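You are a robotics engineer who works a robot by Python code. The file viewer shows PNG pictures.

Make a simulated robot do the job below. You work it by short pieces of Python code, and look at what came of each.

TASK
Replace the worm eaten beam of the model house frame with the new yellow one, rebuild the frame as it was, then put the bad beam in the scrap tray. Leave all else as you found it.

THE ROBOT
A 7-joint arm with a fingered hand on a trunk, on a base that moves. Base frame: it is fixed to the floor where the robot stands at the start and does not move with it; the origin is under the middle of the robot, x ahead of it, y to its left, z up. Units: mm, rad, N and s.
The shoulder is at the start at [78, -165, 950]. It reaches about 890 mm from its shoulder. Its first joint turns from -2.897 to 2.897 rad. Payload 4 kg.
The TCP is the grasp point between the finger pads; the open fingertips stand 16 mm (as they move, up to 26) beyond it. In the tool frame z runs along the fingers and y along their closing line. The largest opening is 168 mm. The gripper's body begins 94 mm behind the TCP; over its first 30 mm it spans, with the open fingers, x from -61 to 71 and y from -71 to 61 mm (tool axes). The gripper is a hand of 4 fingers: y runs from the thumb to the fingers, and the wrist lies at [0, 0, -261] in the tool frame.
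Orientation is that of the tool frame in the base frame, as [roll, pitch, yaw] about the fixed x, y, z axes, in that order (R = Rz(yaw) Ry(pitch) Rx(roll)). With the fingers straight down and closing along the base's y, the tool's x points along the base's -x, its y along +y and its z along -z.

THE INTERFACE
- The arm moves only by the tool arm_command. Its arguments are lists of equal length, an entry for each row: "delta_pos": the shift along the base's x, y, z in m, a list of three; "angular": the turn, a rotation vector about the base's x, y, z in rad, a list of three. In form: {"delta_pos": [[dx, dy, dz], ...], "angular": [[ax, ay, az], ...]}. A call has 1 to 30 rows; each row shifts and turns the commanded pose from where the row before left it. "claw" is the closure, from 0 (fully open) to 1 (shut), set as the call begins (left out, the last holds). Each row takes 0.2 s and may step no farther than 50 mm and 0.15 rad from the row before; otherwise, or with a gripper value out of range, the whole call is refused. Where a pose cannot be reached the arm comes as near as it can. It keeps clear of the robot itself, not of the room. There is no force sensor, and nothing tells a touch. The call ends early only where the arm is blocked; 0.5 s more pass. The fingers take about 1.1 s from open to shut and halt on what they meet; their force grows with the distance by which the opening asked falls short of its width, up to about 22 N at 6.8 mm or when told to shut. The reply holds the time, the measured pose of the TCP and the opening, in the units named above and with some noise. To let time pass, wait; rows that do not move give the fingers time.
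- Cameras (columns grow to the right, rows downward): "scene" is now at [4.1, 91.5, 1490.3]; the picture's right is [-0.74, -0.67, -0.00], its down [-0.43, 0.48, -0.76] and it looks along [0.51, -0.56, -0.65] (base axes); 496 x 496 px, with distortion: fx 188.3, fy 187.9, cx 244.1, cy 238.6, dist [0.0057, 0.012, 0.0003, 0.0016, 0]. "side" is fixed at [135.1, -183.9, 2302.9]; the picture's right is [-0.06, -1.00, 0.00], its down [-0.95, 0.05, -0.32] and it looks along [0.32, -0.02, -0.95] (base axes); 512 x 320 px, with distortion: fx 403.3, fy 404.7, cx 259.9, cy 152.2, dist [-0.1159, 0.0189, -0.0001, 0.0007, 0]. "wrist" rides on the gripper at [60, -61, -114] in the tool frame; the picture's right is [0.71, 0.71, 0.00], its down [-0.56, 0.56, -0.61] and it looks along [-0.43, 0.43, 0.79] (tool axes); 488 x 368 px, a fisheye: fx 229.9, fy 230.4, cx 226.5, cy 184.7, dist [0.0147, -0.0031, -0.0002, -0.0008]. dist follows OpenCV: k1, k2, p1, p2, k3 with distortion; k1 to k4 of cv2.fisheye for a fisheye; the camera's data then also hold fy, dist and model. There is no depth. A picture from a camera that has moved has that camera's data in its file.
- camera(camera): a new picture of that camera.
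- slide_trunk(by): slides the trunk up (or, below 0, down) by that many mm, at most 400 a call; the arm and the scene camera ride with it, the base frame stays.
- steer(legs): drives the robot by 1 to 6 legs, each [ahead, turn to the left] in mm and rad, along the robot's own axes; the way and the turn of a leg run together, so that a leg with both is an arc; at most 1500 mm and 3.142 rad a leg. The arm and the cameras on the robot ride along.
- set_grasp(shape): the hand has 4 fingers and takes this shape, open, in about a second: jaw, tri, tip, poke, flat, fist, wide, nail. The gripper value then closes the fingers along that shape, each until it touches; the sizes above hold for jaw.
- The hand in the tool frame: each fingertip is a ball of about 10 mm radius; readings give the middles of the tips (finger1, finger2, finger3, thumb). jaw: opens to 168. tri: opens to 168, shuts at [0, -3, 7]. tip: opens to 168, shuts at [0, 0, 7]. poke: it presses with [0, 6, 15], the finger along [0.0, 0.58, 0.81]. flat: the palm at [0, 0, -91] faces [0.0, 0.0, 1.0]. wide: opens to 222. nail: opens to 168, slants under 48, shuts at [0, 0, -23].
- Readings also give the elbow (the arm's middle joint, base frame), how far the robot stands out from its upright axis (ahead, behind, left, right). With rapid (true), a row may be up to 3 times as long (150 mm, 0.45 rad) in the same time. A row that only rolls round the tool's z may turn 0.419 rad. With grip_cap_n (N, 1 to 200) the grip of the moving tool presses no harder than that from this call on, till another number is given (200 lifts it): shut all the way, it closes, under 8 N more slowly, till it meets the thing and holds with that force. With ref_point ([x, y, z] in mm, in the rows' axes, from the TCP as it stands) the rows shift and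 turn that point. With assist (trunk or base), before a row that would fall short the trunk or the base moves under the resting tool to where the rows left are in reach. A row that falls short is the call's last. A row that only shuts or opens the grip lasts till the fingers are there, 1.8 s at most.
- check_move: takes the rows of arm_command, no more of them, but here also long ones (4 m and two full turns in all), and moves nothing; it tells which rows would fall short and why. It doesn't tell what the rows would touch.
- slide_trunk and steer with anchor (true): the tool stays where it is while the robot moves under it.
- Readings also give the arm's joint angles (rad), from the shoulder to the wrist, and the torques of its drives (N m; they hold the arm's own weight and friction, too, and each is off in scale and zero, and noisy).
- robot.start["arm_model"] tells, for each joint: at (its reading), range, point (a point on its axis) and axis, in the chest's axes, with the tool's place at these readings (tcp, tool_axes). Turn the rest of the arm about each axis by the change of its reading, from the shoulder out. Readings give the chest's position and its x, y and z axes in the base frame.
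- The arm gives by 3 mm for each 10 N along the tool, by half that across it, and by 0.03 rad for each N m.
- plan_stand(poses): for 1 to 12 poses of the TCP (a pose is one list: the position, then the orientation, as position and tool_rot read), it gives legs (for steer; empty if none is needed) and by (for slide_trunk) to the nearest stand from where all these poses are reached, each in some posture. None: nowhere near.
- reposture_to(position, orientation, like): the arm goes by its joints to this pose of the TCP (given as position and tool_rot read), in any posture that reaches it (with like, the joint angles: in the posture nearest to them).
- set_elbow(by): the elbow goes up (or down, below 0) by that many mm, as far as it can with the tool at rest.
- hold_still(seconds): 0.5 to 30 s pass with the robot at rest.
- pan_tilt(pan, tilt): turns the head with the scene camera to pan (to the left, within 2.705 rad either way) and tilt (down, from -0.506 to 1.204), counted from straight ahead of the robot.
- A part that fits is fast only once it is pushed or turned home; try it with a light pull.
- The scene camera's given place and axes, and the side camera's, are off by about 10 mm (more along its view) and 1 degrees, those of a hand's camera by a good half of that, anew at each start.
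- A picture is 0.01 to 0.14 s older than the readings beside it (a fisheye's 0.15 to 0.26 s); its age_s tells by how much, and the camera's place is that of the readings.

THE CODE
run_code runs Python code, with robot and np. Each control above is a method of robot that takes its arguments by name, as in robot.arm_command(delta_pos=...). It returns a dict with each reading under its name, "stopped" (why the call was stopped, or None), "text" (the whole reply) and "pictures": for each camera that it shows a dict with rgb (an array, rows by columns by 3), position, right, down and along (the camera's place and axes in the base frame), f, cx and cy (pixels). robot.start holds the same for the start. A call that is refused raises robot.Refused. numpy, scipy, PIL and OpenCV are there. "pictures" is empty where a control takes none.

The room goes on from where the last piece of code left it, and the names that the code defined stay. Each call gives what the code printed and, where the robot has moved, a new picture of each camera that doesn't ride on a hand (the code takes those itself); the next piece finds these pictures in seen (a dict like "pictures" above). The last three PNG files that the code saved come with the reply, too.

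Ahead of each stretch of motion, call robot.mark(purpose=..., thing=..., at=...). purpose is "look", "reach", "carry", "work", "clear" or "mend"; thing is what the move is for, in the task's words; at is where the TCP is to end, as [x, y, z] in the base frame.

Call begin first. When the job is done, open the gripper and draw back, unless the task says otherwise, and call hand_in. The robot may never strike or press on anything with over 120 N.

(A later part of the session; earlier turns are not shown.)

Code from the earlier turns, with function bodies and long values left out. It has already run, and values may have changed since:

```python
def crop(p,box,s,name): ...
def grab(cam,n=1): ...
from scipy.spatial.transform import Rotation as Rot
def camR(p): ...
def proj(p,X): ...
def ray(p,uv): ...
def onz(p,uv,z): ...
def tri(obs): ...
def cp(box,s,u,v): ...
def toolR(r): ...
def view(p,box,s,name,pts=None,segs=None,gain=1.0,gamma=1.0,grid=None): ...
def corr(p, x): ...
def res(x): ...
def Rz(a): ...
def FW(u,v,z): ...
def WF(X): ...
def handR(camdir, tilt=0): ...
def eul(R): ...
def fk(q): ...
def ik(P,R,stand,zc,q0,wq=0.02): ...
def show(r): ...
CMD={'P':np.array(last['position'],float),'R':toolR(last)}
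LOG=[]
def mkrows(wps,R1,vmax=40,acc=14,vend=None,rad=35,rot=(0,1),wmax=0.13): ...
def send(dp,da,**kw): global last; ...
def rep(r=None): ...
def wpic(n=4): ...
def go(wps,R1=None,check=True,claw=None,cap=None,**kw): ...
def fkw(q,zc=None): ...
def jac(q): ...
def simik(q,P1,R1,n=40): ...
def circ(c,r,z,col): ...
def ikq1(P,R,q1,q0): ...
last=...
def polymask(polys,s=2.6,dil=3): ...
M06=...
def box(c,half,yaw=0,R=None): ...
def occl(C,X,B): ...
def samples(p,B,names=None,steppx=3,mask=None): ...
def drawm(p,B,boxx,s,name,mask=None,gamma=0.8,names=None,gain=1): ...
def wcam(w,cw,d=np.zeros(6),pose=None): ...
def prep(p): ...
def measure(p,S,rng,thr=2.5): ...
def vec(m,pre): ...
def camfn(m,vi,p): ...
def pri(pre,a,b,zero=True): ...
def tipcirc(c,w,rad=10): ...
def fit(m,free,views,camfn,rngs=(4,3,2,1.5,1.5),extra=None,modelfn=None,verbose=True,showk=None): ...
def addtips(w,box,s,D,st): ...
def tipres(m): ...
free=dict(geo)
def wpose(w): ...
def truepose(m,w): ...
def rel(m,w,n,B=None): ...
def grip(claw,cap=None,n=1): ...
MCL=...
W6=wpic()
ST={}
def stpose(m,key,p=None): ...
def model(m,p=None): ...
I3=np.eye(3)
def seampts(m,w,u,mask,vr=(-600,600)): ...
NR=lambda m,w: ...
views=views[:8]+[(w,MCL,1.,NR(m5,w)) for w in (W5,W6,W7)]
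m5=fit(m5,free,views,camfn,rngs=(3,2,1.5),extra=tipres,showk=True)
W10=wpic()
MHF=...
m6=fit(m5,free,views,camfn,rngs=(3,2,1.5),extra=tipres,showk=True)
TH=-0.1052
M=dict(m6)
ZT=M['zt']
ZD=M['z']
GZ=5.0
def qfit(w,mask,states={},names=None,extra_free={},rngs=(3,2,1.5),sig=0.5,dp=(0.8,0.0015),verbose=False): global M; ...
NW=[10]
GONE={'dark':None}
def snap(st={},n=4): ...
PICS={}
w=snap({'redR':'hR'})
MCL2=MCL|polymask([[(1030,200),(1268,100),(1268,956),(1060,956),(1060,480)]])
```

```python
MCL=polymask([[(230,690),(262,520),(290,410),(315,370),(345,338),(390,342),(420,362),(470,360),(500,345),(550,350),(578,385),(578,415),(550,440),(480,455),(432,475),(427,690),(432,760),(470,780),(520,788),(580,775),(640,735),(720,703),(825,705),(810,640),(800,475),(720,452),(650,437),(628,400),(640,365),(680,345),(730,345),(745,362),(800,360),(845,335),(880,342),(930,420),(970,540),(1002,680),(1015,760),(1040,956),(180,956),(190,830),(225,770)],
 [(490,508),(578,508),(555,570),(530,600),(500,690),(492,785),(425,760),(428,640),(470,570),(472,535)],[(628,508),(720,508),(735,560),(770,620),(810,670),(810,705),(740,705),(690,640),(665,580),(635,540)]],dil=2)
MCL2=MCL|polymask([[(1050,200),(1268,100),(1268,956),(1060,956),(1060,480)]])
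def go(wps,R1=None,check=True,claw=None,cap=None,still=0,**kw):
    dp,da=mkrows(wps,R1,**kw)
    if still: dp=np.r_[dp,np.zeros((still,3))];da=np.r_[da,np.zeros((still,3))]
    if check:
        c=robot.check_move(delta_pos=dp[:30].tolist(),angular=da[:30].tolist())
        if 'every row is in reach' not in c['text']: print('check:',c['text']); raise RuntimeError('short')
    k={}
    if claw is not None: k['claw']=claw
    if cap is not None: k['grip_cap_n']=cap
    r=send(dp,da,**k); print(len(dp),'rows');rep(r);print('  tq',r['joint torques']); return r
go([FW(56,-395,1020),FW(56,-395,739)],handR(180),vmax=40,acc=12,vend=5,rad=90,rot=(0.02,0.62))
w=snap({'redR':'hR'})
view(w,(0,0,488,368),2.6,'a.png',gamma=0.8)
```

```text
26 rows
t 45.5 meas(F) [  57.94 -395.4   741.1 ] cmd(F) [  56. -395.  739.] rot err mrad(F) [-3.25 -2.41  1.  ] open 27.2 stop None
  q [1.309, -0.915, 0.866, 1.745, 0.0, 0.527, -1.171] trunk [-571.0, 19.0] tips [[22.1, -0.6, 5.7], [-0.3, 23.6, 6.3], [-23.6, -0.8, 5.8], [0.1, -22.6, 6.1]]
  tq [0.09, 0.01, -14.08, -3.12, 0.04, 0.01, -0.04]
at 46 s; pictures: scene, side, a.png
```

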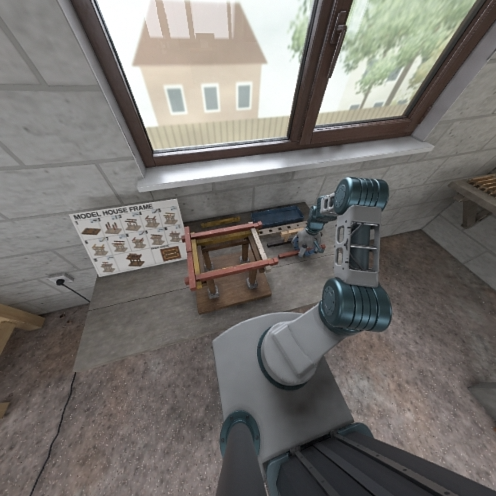

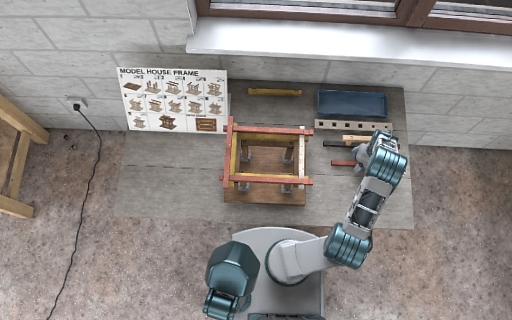

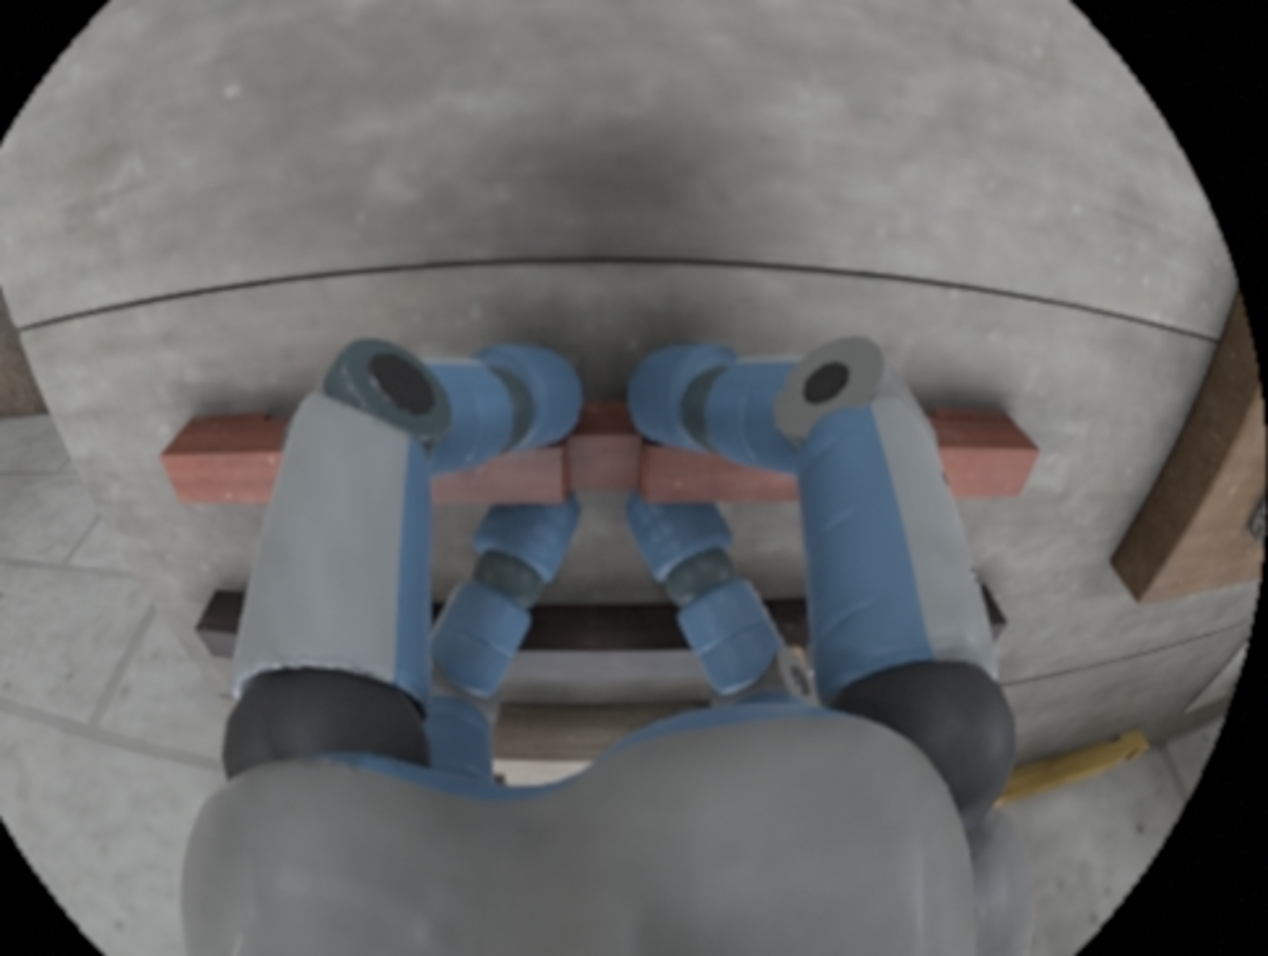

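```python
def levers(q):
    p,R,ps=fk(np.array(q));a=-(q[0]+q[1]);d=np.array([np.cos(a),np.sin(a),0])
    return [(ps[3]-ps[2])@d/1000,(ps[5]-ps[2])@d/1000,(p-ps[2])@d/1000]
for i,(P,R,r) in enumerate(LOG): print(i,r['time'],WF(P),np.round(levers(r['joint angles']),3),r['joint torques'],WF(r['position'])-WF(P))
```

```text
0 13.7 [ -50.86 -157.07 1150.  ] [-0.12  0.15  0.15] [0.28, -0.52, -0.55, -5.96, 0.03, -0.07, -0.06] [-0.39  0.62  1.3 ]
1 18.6 [  2.48   0.36 996.5 ] [0.04 0.32 0.32] [-0.33, 0.16, -9.11, -6.19, -0.09, -0.02, -0.06] [ 0.44 -0.36 -0.5 ]
2 20.6 [  2.48   0.36 996.5 ] [0.04 0.32 0.32] [-0.28, 0.0, -8.41, -6.25, 0.01, 0.12, -0.05] [ 0.32 -0.17 -0.1 ]
3 22.1 [   2.48    0.36 1030.  ] [0.03 0.31 0.31] [-0.07, 0.57, -8.89, -7.08, 0.07, 0.1, -0.08] [-0.32 -0.74 -0.4 ]
4 26.9 [ 140.75 -394.54  775.  ] [0.23 0.46 0.46] [0.24, 0.05, -18.19, -5.35, 0.07, 0.1, -0.06] [1.84 2.15 0.8 ]
5 28.9 [ 140.75 -394.54  734.  ] [0.24 0.46 0.46] [0.4, 0.47, -16.71, -4.6, 0.25, -0.21, -0.05] [1.18 0.77 2.8 ]
6 30.6 [ 140.75 -394.54  734.  ] [0.24 0.46 0.46] [-0.05, 0.43, -14.85, -3.74, 0.22, 0.19, -0.02] [1.56 1.01 3.2 ]
7 35.0 [   2.57 -134.64 1030.  ] [0.02 0.3  0.3 ] [0.27, -0.16, -7.97, -6.3, -0.07, -0.1, 0.02] [ 0.05 -0.63 -0.2 ]
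8 36.7 [  -0.   -135.    989.17] [0.03 0.3  0.3 ] [0.3, 0.23, -7.77, -5.85, 0.06, -0.12, -0.08] [-0.06  1.25  1.13]
9 38.5 [  -0.   -135.    989.17] [0.03 0.3  0.3 ] [-0.24, -0.29, -8.08, -6.22, -0.02, -0.1, -0.04] [-0.02  0.96  0.73]
10 39.8 [  -0. -135. 1020.] [0.01 0.29 0.29] [-0.5, 0.38, -7.38, -6.74, 0.04, 0.03, -0.07] [-0.24  0.13  0.3 ]
11 45.5 [  56. -395.  739.] [0.22 0.4  0.4 ] [0.09, 0.01, -14.08, -3.12, 0.04, 0.01, -0.04] [ 1.94 -0.4   2.1 ]
at 46 s; pictures: none, as the robot has not moved
```

```python
robot.mark(purpose="clear",thing="right red cross beam",at=[float(a) for a in FW(56,-395,800)])
grip(0.64)
ST['tR']=('F',[56,-395,ZT+10],I3);ST['tD']=('F',[138,-395,ZT+10],I3);GONE.update(dark='tD',redR='tR')
wR=snap()
robot.mark(purpose="reach",thing="left red cross beam",at=[float(a) for a in FW(0,135,ZD-12+GZ)])
q=np.array(last['joint angles'])
for P,R in [(FW(40,-380,1030),handR(180)),(FW(0,135,1030),handR(270)),(FW(0,135,989),handR(270))]:
    q,tr=simik(q,P,R,n=10);print(q,WF(fkw(q)[2][2]))
go([FW(56,-395,860),FW(30,-300,1040),FW(0,135,1040),FW(0,135,ZD-12+GZ)],handR(270),vmax=45,acc=14,vend=6,rad=60,rot=(0.2,0.85),still=1)
w=snap()
qfit(w,M06|MHF&(np.arange(488)[None]<385),extra_free={'redL.v':(0,0.7),'redL.a':(0,4),'redL.u':(0,0.5)},verbose=True)
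print(rel(M,w,'redL',model(M,w)))
drawm(camfn(M,0,w),model(M,w),(0,0,488,368),2.6,'a.png',M06)
```

```text
t 46.7 meas(F) [  57.52 -395.25  739.2 ] cmd(F) [  56. -395.  739.] rot err mrad(F) [-2.54 -0.29  1.  ] open 61.7 stop None
  q [1.307, -0.913, 0.871, 1.742, 0.0, 0.527, -1.171] trunk [-571.0, 19.0] tips [[40.1, -0.3, 6.3], [0.0, 40.2, 6.7], [-40.8, 0.3, 5.9], [-0.2, -40.3, 7.2]]
[ 1.29 -0.91  0.22  1.65 -0.    1.28 -1.15] [-310.99 -245.21 1089.7 ]
[ 0.56 -1.51  0.22  1.64 -0.    1.28 -1.4 ] [-217.13 -172.89 1089.69]
[ 0.59 -1.53  0.27  1.72 -0.    1.15 -1.4 ] [-219.6  -176.8  1089.69]
25 rows
t 52.0 meas(F) [ -1.04 135.54 989.  ] cmd(F) [  0.   135.   989.17] rot err mrad(F) [-0.42 -1.83  2.39] open 61.6 stop None
  q [0.576, -1.522, 0.25, 1.726, 0.002, 1.166, -1.401] trunk [-571.0, 19.0] tips [[40.1, -0.3, 6.3], [0.0, 40.2, 6.7], [-40.8, 0.3, 5.9], [-0.2, -40.3, 7.2]]
  tq [-0.06, -0.08, -11.8, -5.91, 0.05, -0.09, -0.02]
dW15_0=-0.63(0.08) dW15_1=-1.03(0.07) dW15_2=-0.35(0.07) dW15_3=-0.38(0.63) dW15_4=0.35(0.40) dW15_5=1.52(0.75) redL.v=0.75(0.08) redL.a=2.37(1.21) redL.u=-0.27(0.21)
n, median |e|: [(769, 0.26)]
W15 true-cmd (F) [-0.92 -1.34 -0.45] [-0.99 -0.53  2.67]
(array([  2.09,  -0.63, -14.55]), array([    1.19,    -0.36, -1571.05]))
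at 52 s; pictures: scene, side, a.png
```

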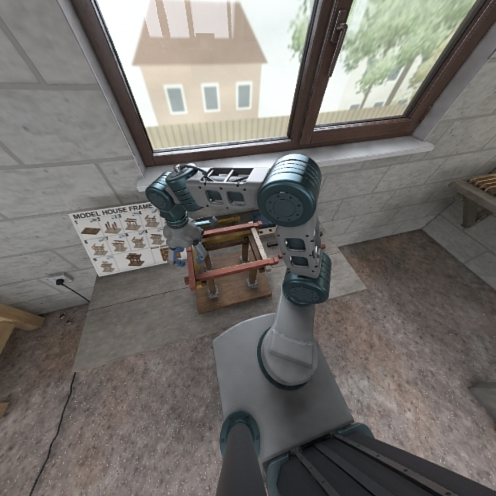

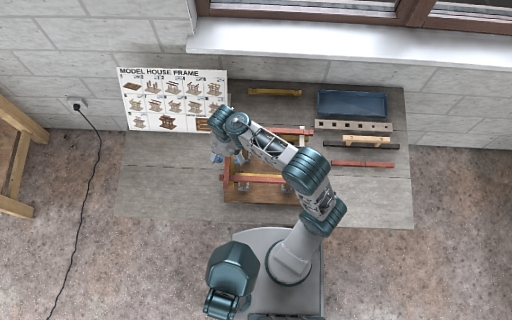

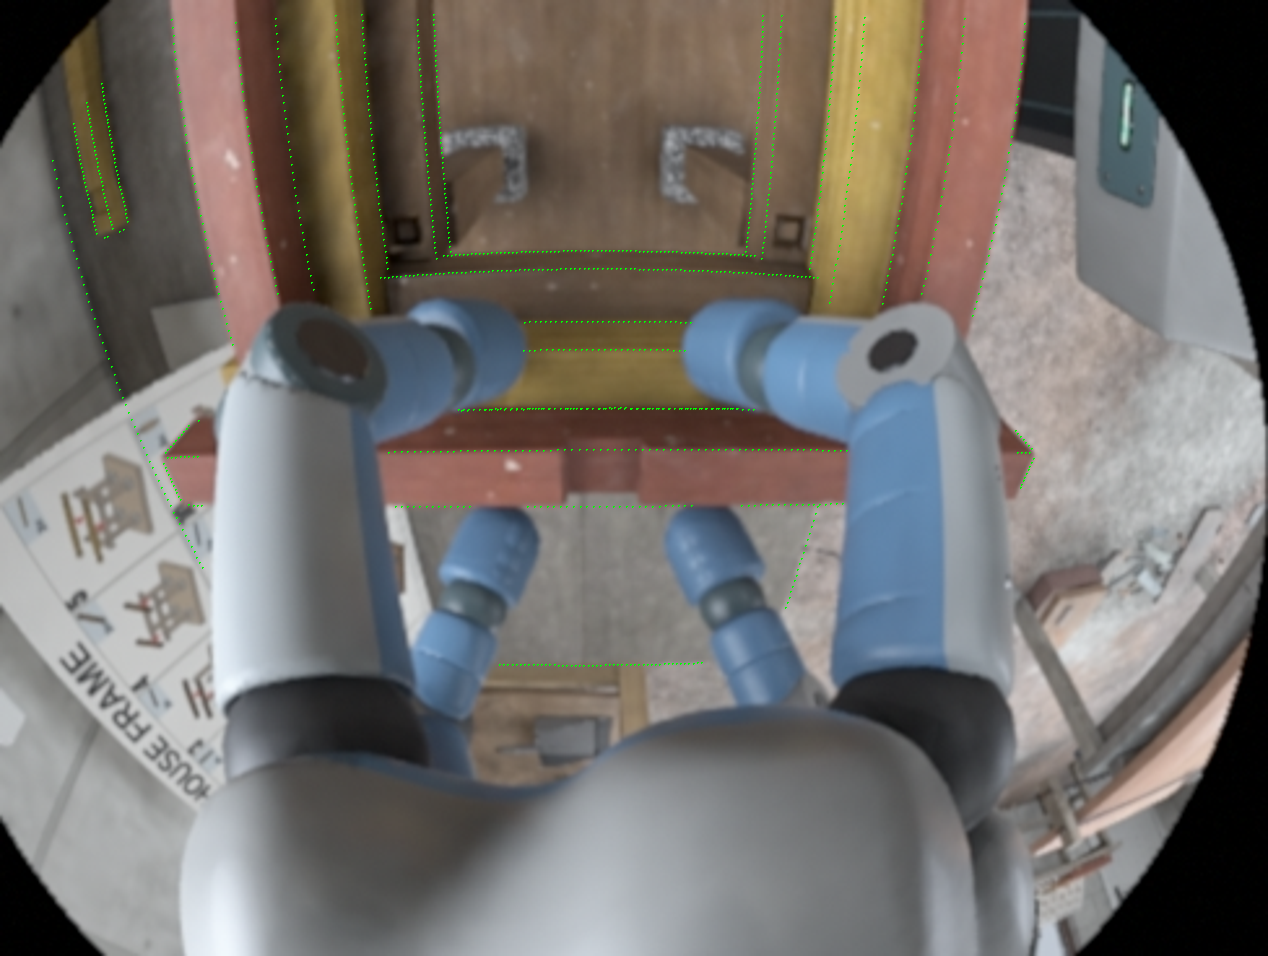

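```python
grip(1.0,8)
t=np.array(last['fingertips']);assert 20<last['opening']<36
robot.mark(purpose="carry",thing="left red cross beam",at=[float(a) for a in FW(-3,-395,740)])
def carry(lift,wps,R1,**kw):
    # slow straight lift, then on without a stop
    P0=CMD['P'].copy();st=[2,4,7,10][:4];pre=np.array([[0,0,s/1000] for s in st]);CMD['P']=P0+pre.sum(0)*1000
    dp,da=mkrows(wps,R1,**kw);CMD['P']=P0
    dp=np.r_[pre,dp];da=np.r_[np.zeros_like(pre),da]
    c=robot.check_move(delta_pos=dp[:30].tolist(),angular=da[:30].tolist())
    if 'every row is in reach' not in c['text']: print(c['text']);raise RuntimeError('short')
    r=send(dp,da);print(len(dp),'rows');rep(r);print('  tq',r['joint torques'],'expected',exptq(r));return r
def exptq(r):
    a,b,c=levers(r['joint angles']);t4=-22.2*(b-a);return round(-52*a-0.8+t4,2),round(t4,2)
carry(23,[FW(0,135,1030),FW(-3,-395,1030),FW(-3,-395,740)],handR(180),vmax=48,acc=20,vend=6,rad=80,rot=(0.25,0.72))
ST['hL']=('hand',[2,-0.6,-13.3],I3)
w=snap({'redL':'hL'})
view(w,(0,0,488,368),2.6,'a.png',gamma=0.8)
```

```text
t 54.0 meas(F) [ -1.12 135.33 989.  ] cmd(F) [  0.   135.   989.17] rot err mrad(F) [-0.42 -1.83  2.39] open 29.0 stop None
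  q [0.576, -1.522, 0.248, 1.728, 0.002, 1.166, -1.401] trunk [-571.0, 19.0] tips [[21.9, 0.0, 7.2], [0.0, 27.6, 6.7], [-26.9, -0.1, 6.6], [0.7, -22.8, 7.2]]
35 rows
t 62.1 meas(F) [  -2.04 -394.9   740.7 ] cmd(F) [  -3. -395.  740.] rot err mrad(F) [-1.7  -3.95  0.01] open 29.9 stop None
  q [1.429, -1.004, 0.787, 1.939, 0.0, 0.412, -1.199] trunk [-571.0, 19.0] tips [[21.4, 0.5, 6.6], [0.1, 23.9, 5.6], [-23.9, 0.0, 5.6], [0.0, -20.4, 5.5]]
  tq [-0.11, -0.21, -14.26, -3.32, 0.07, -0.04, -0.01] expected (np.float64(-15.08), np.float64(-3.3))
at 62 s; pictures: scene, side, a.png
```

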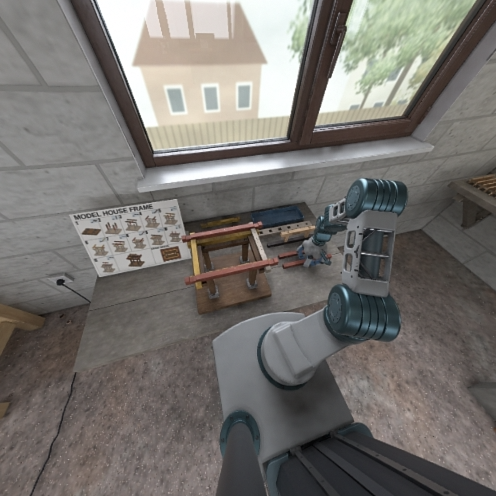

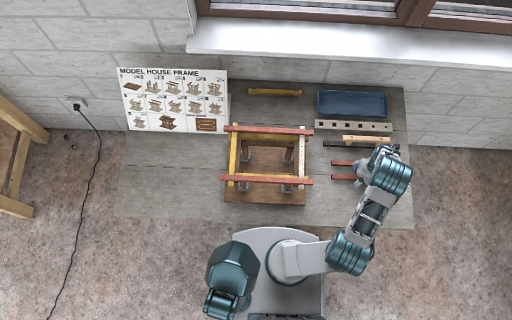

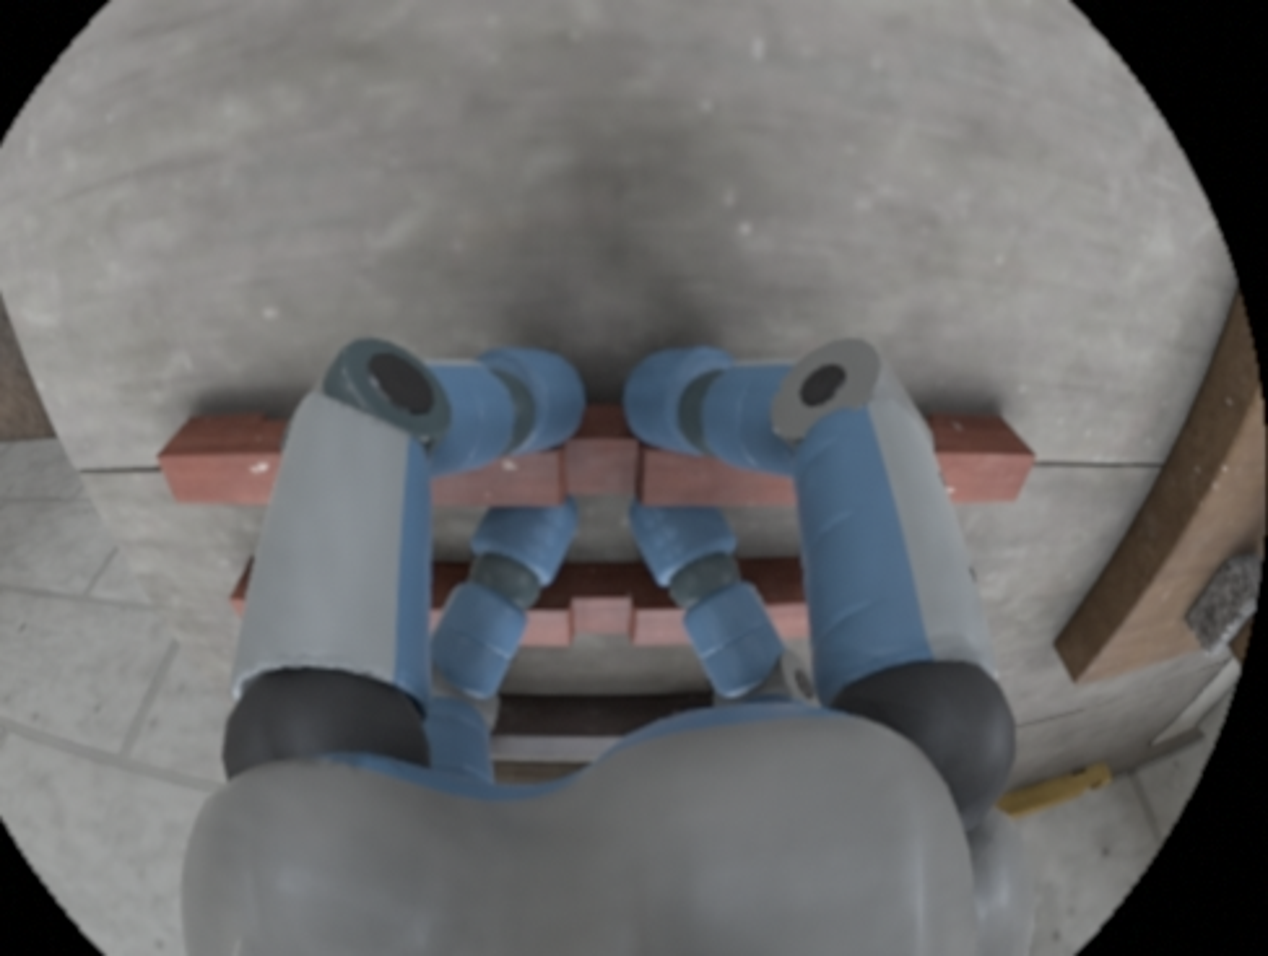

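```python
robot.mark(purpose="clear",thing="left red cross beam",at=[float(a) for a in FW(-3,-395,800)])
grip(0.64)
ST['tL']=('F',[-1.5,-395.5,ZT+10],I3);GONE.update(redL='tL')
wL=snap()
robot.mark(purpose="reach",thing="far long red beam",at=[float(a) for a in FW(90,0,ZD-24+GZ)])
go([FW(-3,-395,860),FW(20,-290,1025),FW(90,0,1025),FW(90,0,ZD-24+GZ)],handR(180),vmax=47,acc=16,vend=6,rad=60,still=1)
w=snap();wF=w
qfit(w,M06|MHF&(np.arange(488)[None]<385),extra_free={'redF.u':(0,0.7),'redF.a':(0,4),'redF.v':(0,0.5)},verbose=True)
print(rel(M,w,'redF',model(M,w)))
drawm(camfn(M,0,w),model(M,w),(0,0,488,368),2.6,'a.png',M06)
```

```text
t 63.3 meas(F) [  -2.25 -394.82  740.8 ] cmd(F) [  -3. -395.  740.] rot err mrad(F) [ 0.42 -4.66  0.01] open 60.0 stop None
  q [1.431, -1.004, 0.787, 1.937, -0.002, 0.414, -1.199] trunk [-571.0, 19.0] tips [[39.4, 0.5, 6.4], [0.3, 40.0, 6.1], [-39.6, 0.2, 7.2], [0.5, -40.7, 7.1]]
20 rows
t 67.5 meas(F) [ 91.1    0.07 976.3 ] cmd(F) [ 90.     0.   977.17] rot err mrad(F) [-1.   -3.25  0.01] open 60.0 stop None
  q [0.737, -1.271, 0.269, 1.749, 0.005, 1.121, -0.243] trunk [-571.0, 19.0] tips [[39.4, 0.5, 6.4], [0.3, 40.0, 6.1], [-39.6, 0.2, 7.2], [0.5, -40.7, 7.1]]
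  tq [-0.26, -0.04, -12.06, -5.96, -0.05, -0.05, 0.0]
dW18_0=0.14(0.08) dW18_1=0.05(0.07) dW18_2=0.71(0.05) dW18_3=-0.65(0.38) dW18_4=-2.26(0.45) dW18_5=-0.55(0.41) redF.u=0.32(0.08) redF.a=-4.51(0.80) redF.v=-0.17(0.29)
n, median |e|: [(1052, 0.3)]
W18 true-cmd (F) [0.65 0.15 0.33] [-0.62 -3.39 -1.54]
(array([ -0.39,  -0.32, -15.33]), array([ 0.61,  3.39, -2.93]))
at 68 s; pictures: scene, side, a.png
```

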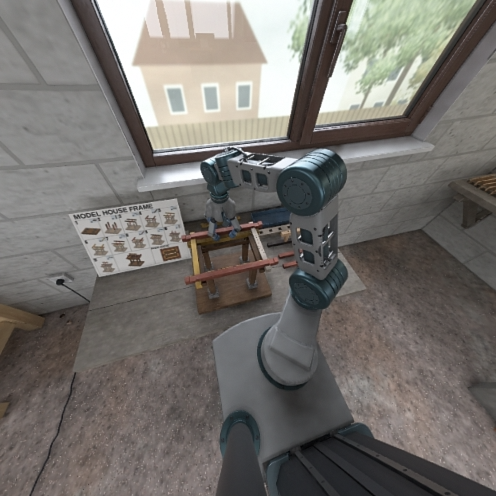

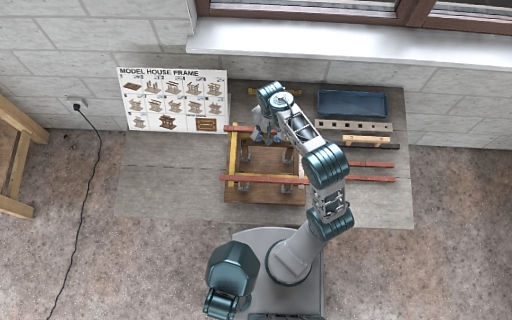

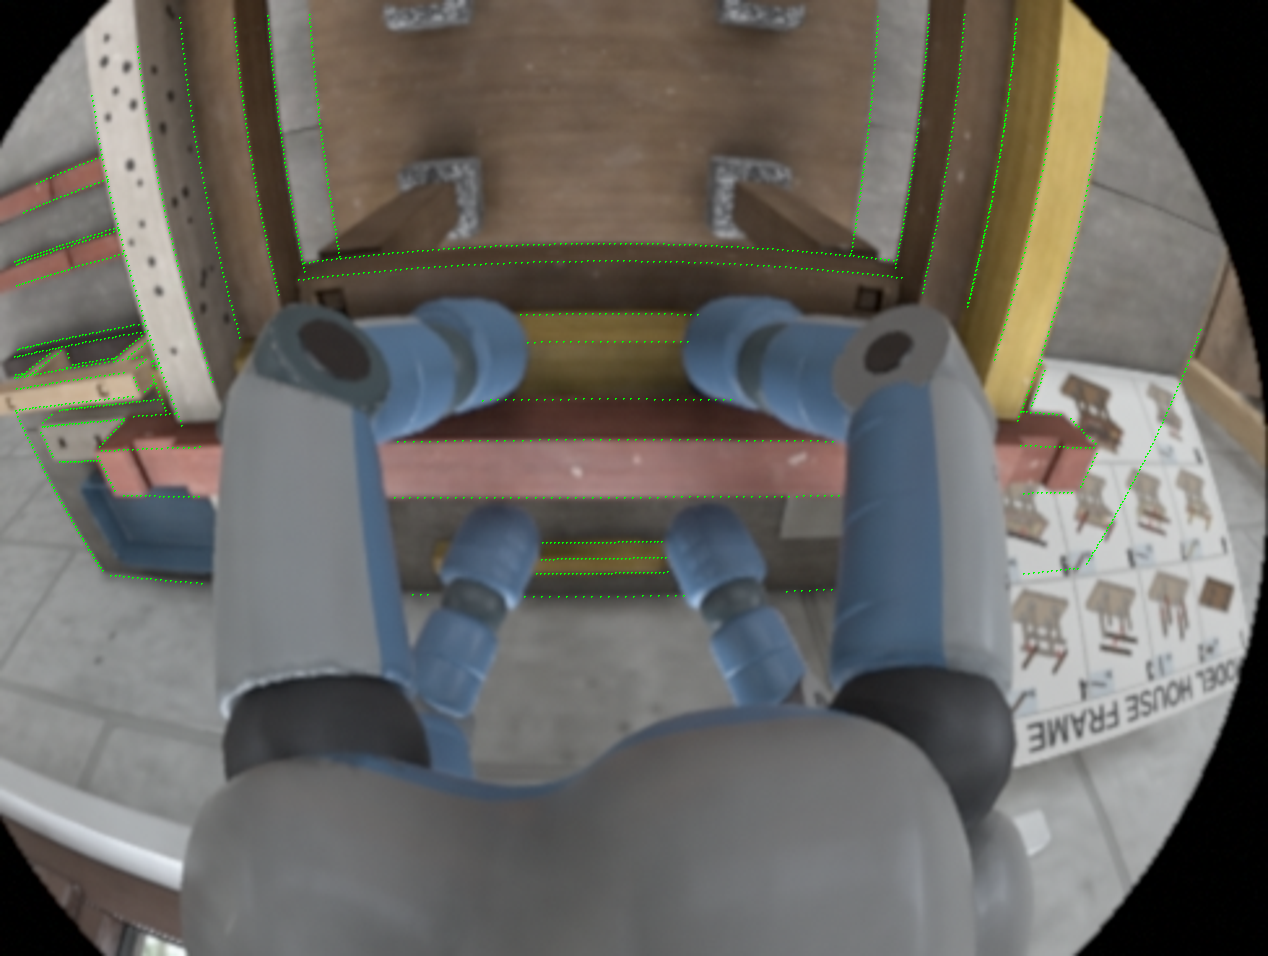

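```python
grip(1.0,8);assert 20<last['opening']<36
robot.mark(purpose="carry",thing="far long red beam",at=[float(a) for a in FW(-59,-395,740.3)])
carry(23,[FW(90,0,1020),FW(-59,-395,1020),FW(-59,-395,740.3)],handR(180),vmax=48,acc=20,vend=6,rad=70)
ST['hF']=('hand',[-0.4,-0.3,-14],I3)
w=snap({'redF':'hF'})
view(w,(0,0,488,368),2.6,'a.png',gamma=0.8)
```

```text
t 69.3 meas(F) [ 90.72  -0.17 976.4 ] cmd(F) [ 90.     0.   977.17] rot err mrad(F) [-1.   -3.25  0.01] open 25.8 stop None
  q [0.737, -1.271, 0.269, 1.751, 0.005, 1.121, -0.243] trunk [-571.0, 19.0] tips [[22.4, 0.5, 7.2], [0.2, 22.6, 7.0], [-23.4, -0.6, 6.3], [-0.8, -22.1, 7.4]]
24 rows
t 74.6 meas(F) [ -58.43 -395.12  740.9 ] cmd(F) [ -59.  -395.   740.3] rot err mrad(F) [-1.7  -2.54 -0.99] open 26.8 stop None
  q [1.499, -1.023, 0.707, 2.122, 0.002, 0.311, -1.25] trunk [-571.0, 19.0] tips [[22.4, 0.5, 7.2], [-0.5, 22.4, 6.4], [-21.8, 0.0, 6.6], [0.4, -22.6, 6.3]]
  tq [0.1, -0.22, -13.48, -2.6, 0.12, -0.06, 0.0] expected (np.float64(-13.8), np.float64(-2.71))
at 75 s; pictures: scene, side, a.png
```

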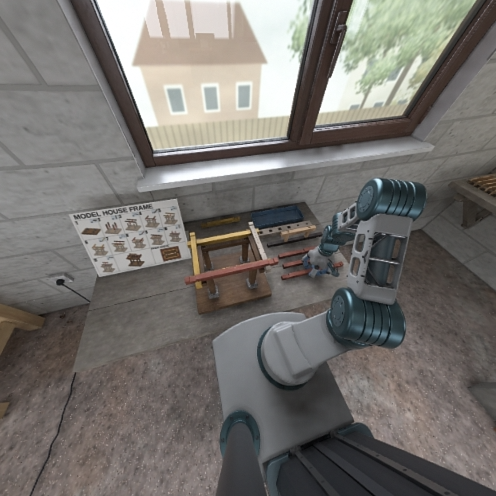

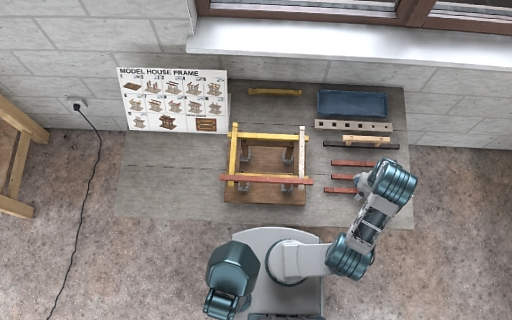

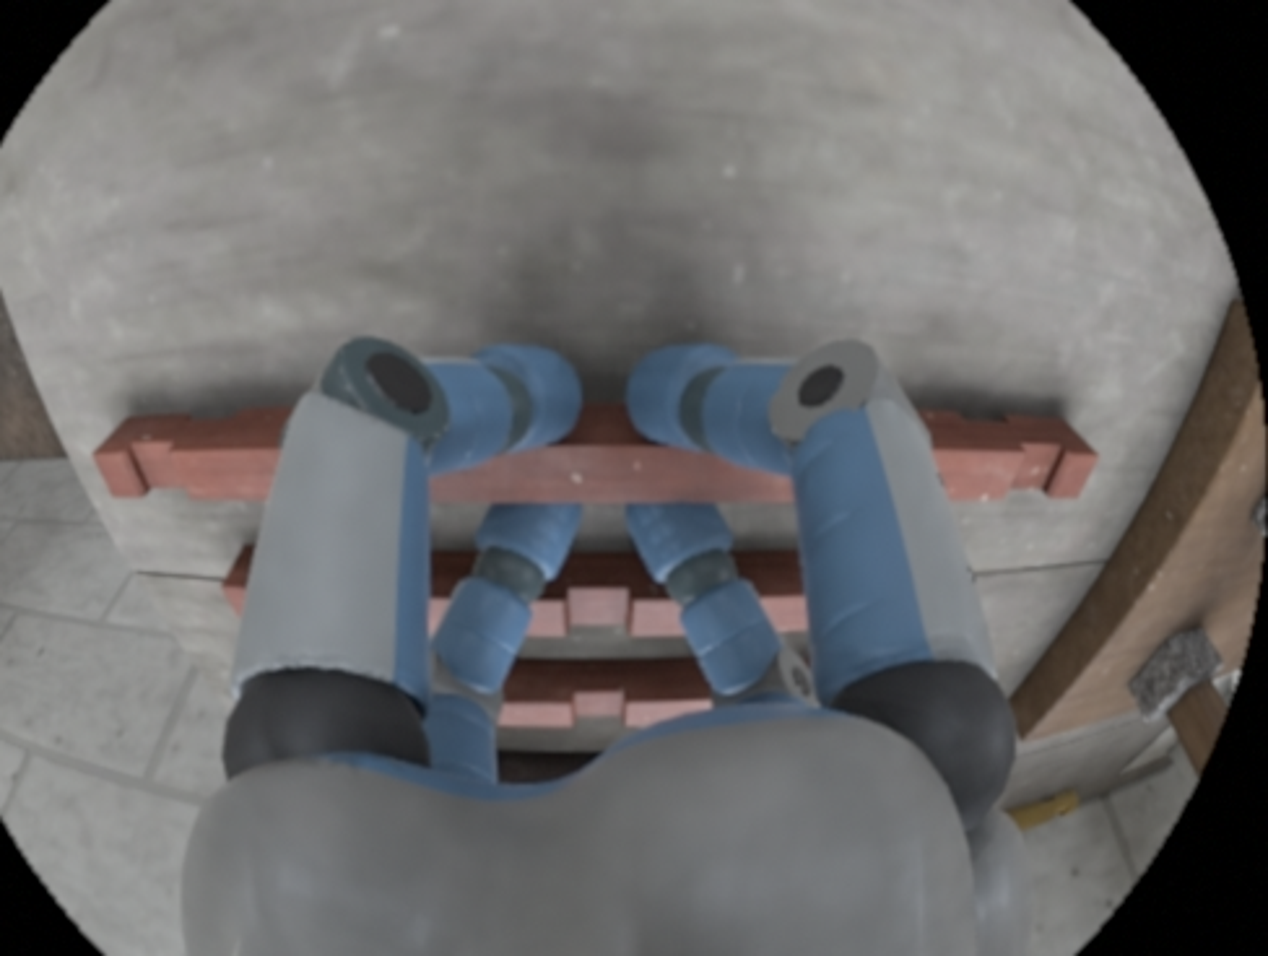

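```python
robot.mark(purpose="clear",thing="far long red beam",at=[float(a) for a in FW(-59,-395,800)])
grip(0.64)
ST['tF']=('F',[-59,-395.3,ZT+10],I3);GONE.update(redF='tF')
wF2=snap()
robot.mark(purpose="reach",thing="near long red beam",at=[float(a) for a in FW(-90,0,ZD-24+GZ)])
q=np.array(last['joint angles'])
for P,R in [(FW(-59,-300,1025),handR(180)),(FW(-90,0,1025),handR(180)),(FW(-90,0,977),handR(180))]:
    q,tr=simik(q,P,R,n=10);print(q,WF(fkw(q)[2][2]),tr[:,3].max())
go([FW(-59,-395,860),FW(-59,-290,1025),FW(-90,0,1025),FW(-90,0,ZD-24+GZ)],handR(180),vmax=47,acc=16,vend=6,rad=60,still=1)
w=snap();wN=w
qfit(w,M06|MHF&(np.arange(488)[None]<385),extra_free={'redN.u':(0,0.7),'redN.a':(0,4),'redN.v':(0,0.5)},verbose=True)
print(rel(M,w,'redN',model(M,w)))
drawm(camfn(M,0,w),model(M,w),(0,0,488,368),2.6,'a.png',M06)
```

```text
t 75.8 meas(F) [ -58.64 -395.04  741.1 ] cmd(F) [ -59.  -395.   740.3] rot err mrad(F) [-1.7  -2.54 -0.99] open 62.5 stop None
  q [1.499, -1.023, 0.707, 2.122, 0.0, 0.312, -1.25] trunk [-571.0, 19.0] tips [[40.1, -0.2, 7.0], [0.1, 40.4, 7.0], [-40.1, 0.3, 6.2], [0.3, -39.4, 6.5]]
[ 1.39 -1.19 -0.16  2.1  -0.    1.21 -0.97] [-327.16 -249.19 1089.7 ] 2.2520546139304254
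[ 0.81 -1.72 -0.23  2.16 -0.    1.21  0.15] [-242.28 -204.55 1089.7 ] 2.256607797155898
[ 0.81 -1.73 -0.17  2.28 -0.    1.03  0.14] [-243.29 -205.53 1089.7 ] 2.2767265371091687
20 rows
t 80.1 meas(F) [-91.5   -1.01 977.  ] cmd(F) [-90.    -0.   977.17] rot err mrad(F) [-1.7  -2.54 -0.99] open 62.1 stop None
  q [0.775, -1.7, -0.208, 2.302, 0.002, 1.047, 0.15] trunk [-571.0, 19.0] tips [[40.1, -0.2, 7.0], [0.1, 40.4, 7.0], [-40.1, 0.3, 6.2], [0.3, -39.4, 6.5]]
  tq [-0.2, -0.18, -5.23, -5.7, -0.06, -0.07, 0.0]
dW21_0=-0.64(0.16) dW21_1=-0.14(0.16) dW21_2=-0.67(0.09) dW21_3=-0.08(0.46) dW21_4=-0.42(0.63) dW21_5=0.07(0.30) redN.u=-0.04(0.18) redN.a=-4.66(0.71) redN.v=0.21(0.28)
n, median |e|: [(1008, 0.29)]
W21 true-cmd (F) [-1.58 -1.21 -0.63] [-0.84 -0.97 -0.35]
(array([  1.52,   1.42, -14.37]), array([ 0.83,  0.97, -4.27]))
at 80 s; pictures: scene, side, a.png
```

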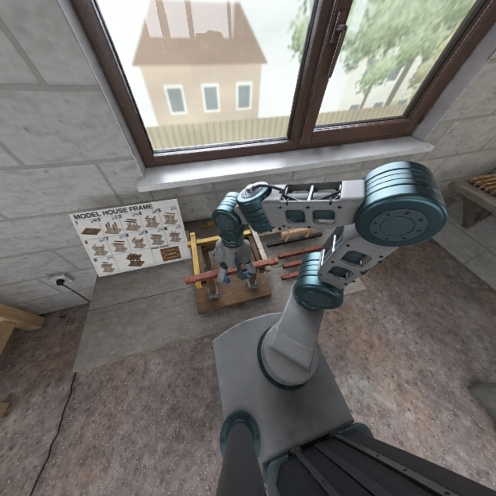

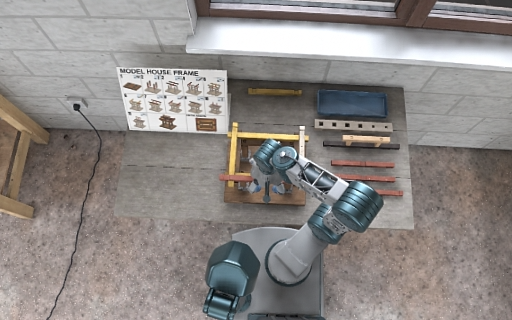

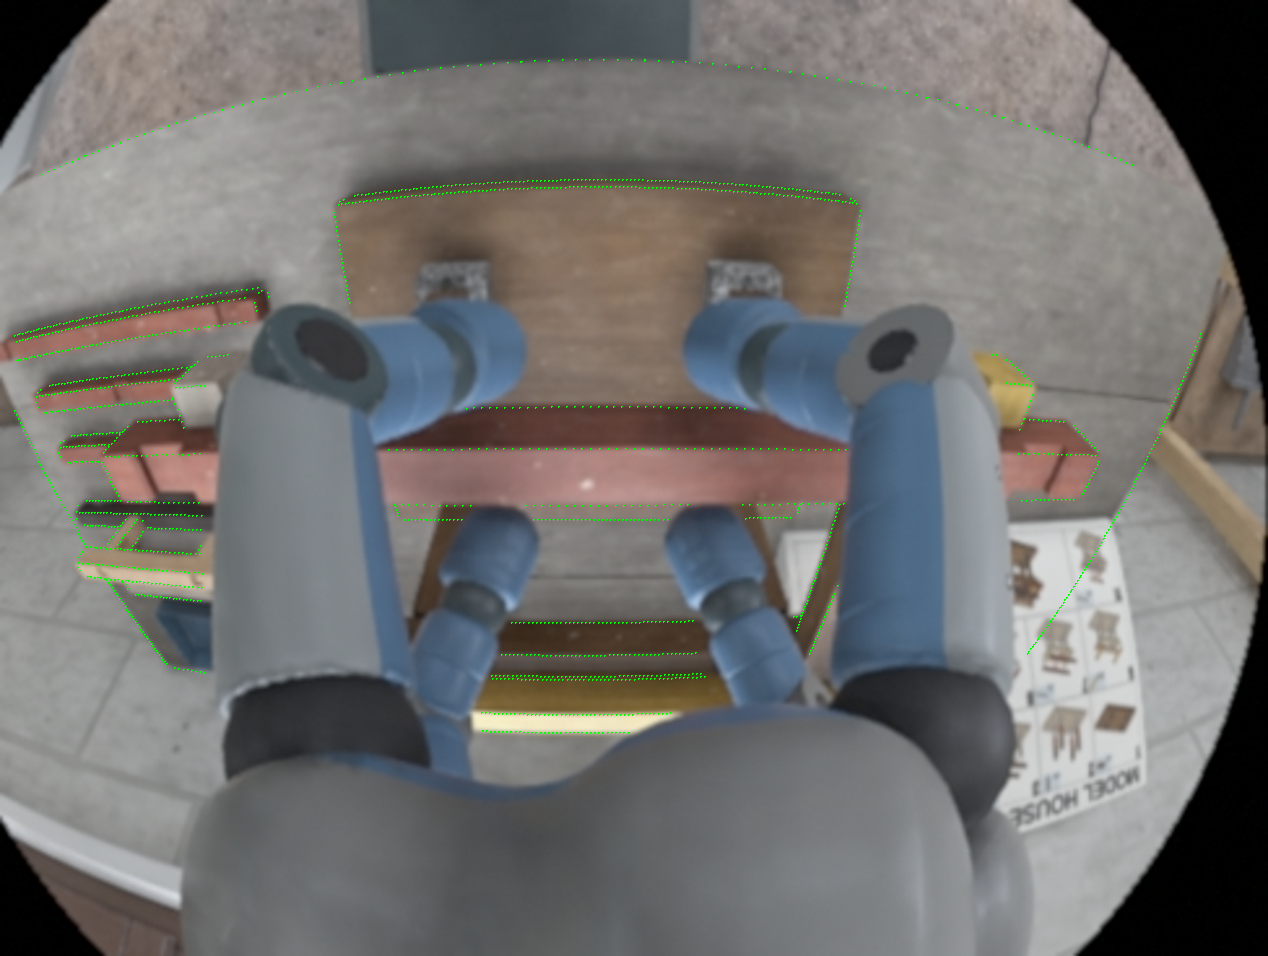

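```python
grip(1.0,8);assert 20<last['opening']<36
robot.mark(purpose="carry",thing="near long red beam",at=[float(a) for a in FW(-117,-396,739.8)])
carry(23,[FW(-90,0,1020),FW(-85,-396,1020),FW(-117,-396,860),FW(-117,-396,739.8)],handR(180),vmax=48,acc=20,vend=6,rad=70)
ST['hN']=('hand',[1.3,1.4,-13.2],I3)
w=snap({'redN':'hN'})
view(w,(0,0,488,368),2.6,'a.png',gamma=0.8)
```

```text
t 82.1 meas(F) [-91.61  -0.92 976.6 ] cmd(F) [-90.    -0.   977.17] rot err mrad(F) [-1.7  -2.54 -0.99] open 27.8 stop None
  q [0.775, -1.7, -0.206, 2.304, 0.002, 1.045, 0.15] trunk [-571.0, 19.0] tips [[20.7, 0.5, 6.6], [0.8, 24.9, 5.6], [-25.4, 0.1, 6.4], [0.0, -20.4, 5.7]]
23 rows
t 87.2 meas(F) [-116.06 -394.07  740.2 ] cmd(F) [-117.  -396.   739.8] rot err mrad(F) [-1.7  -3.96  1.01] open 27.5 stop None
  q [1.62, -1.086, 0.661, 2.264, 0.002, 0.213, -1.307] trunk [-571.0, 19.0] tips [[20.7, 0.5, 6.6], [0.8, 24.9, 5.6], [-25.4, 0.1, 6.4], [0.0, -20.4, 5.7]]
  tq [0.41, 0.16, -11.06, -1.41, 0.16, 0.08, -0.04] expected (np.float64(-12.79), np.float64(-2.15))
at 87 s; pictures: scene, side, a.png
```

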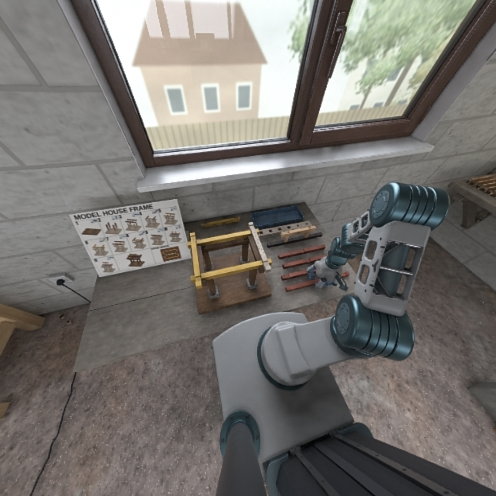

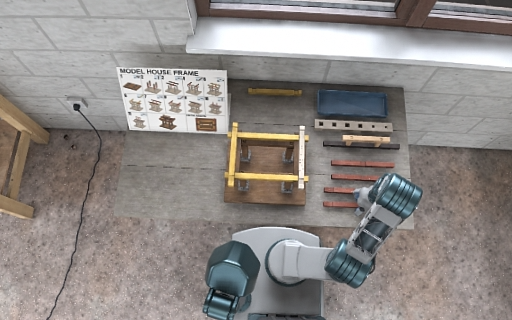

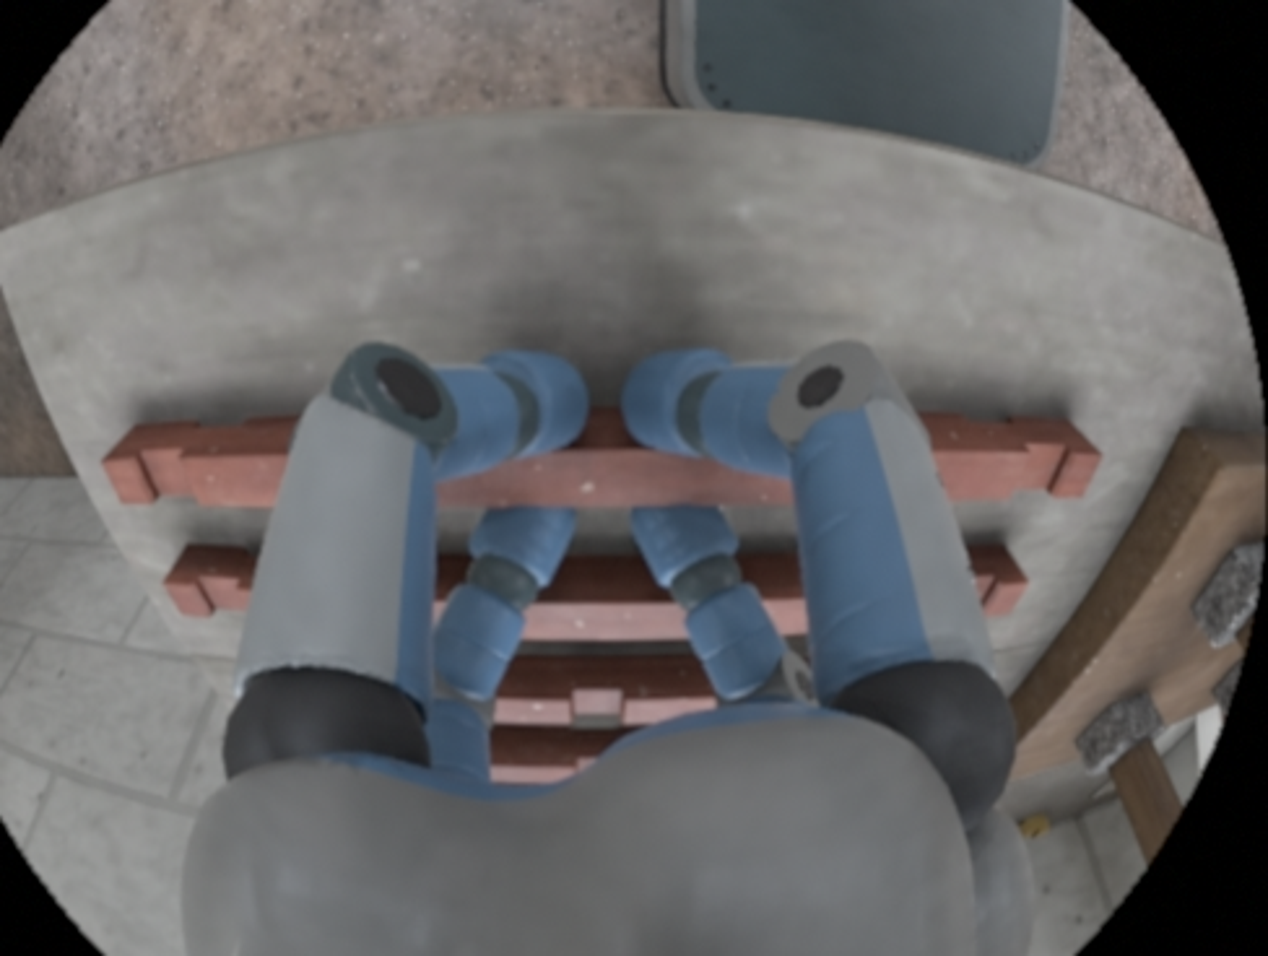

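```python
robot.mark(purpose="clear",thing="near long red beam",at=[float(a) for a in FW(-117,-396,800)])
grip(0.64)
ST['tN']=('F',[-115.5,-394.5,ZT+10],I3);GONE.update(redN='tN')
wN2=snap()
robot.mark(purpose="reach",thing="worm eaten beam",at=[float(a) for a in FW(0,-120,ZD-36+GZ)])
go([FW(-110,-396,850),FW(-50,-290,1010),FW(0,-120,1010),FW(0,-120,ZD-36+GZ)],handR(270),vmax=45,acc=16,vend=6,rad=60,rot=(0.15,0.9),still=1)
w=snap();wB=w
qfit(w,MHF,extra_free={'yelR.v':(0,0.7),'yelR.a':(0,4),'yelR.u':(0,0.5)},verbose=True)
print(rel(M,w,'yelR',model(M,w)))
drawm(camfn(M,0,w),model(M,w),(0,0,488,368),2.6,'a.png',MHF)
```

```text
t 88.4 meas(F) [-116.37 -394.    739.4 ] cmd(F) [-117.  -396.   739.8] rot err mrad(F) [-1.83 -0.99 -2.  ] open 62.7 stop None
  q [1.62, -1.086, 0.665, 2.264, 0.0, 0.211, -1.309] trunk [-571.0, 19.0] tips [[38.1, 0.2, 6.4], [0.4, 40.5, 6.3], [-40.2, -0.1, 6.2], [0.3, -39.6, 5.8]]
23 rows
t 93.1 meas(F) [   0.37 -119.72  964.9 ] cmd(F) [  -0.   -120.    965.17] rot err mrad(F) [-1.    1.83  0.39] open 62.2 stop None
  q [1.134, -1.504, 0.047, 2.084, 0.0, 1.012, -1.974] trunk [-571.0, 19.0] tips [[38.1, 0.2, 6.4], [0.4, 40.5, 6.3], [-40.2, -0.1, 6.2], [0.3, -39.6, 5.8]]
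  tq [0.62, -0.2, -9.34, -5.82, -0.06, -0.1, -0.05]
dW24_0=-0.56(0.12) dW24_1=-0.44(0.20) dW24_2=0.57(0.13) dW24_3=0.13(0.75) dW24_4=1.38(0.41) dW24_5=-0.17(0.58) yelR.v=-0.21(0.23) yelR.a=-7.50(1.56) yelR.u=-0.00(0.50)
n, median |e|: [(599, 0.19)]
W24 true-cmd (F) [ 0.23 -0.57  0.  ] [-0.93  2.22 -0.1 ]
(array([  0.37,   0.2 , -15.  ]), array([   -1.  ,    -2.48, -1578.16]))
at 93 s; pictures: scene, side, a.png
```

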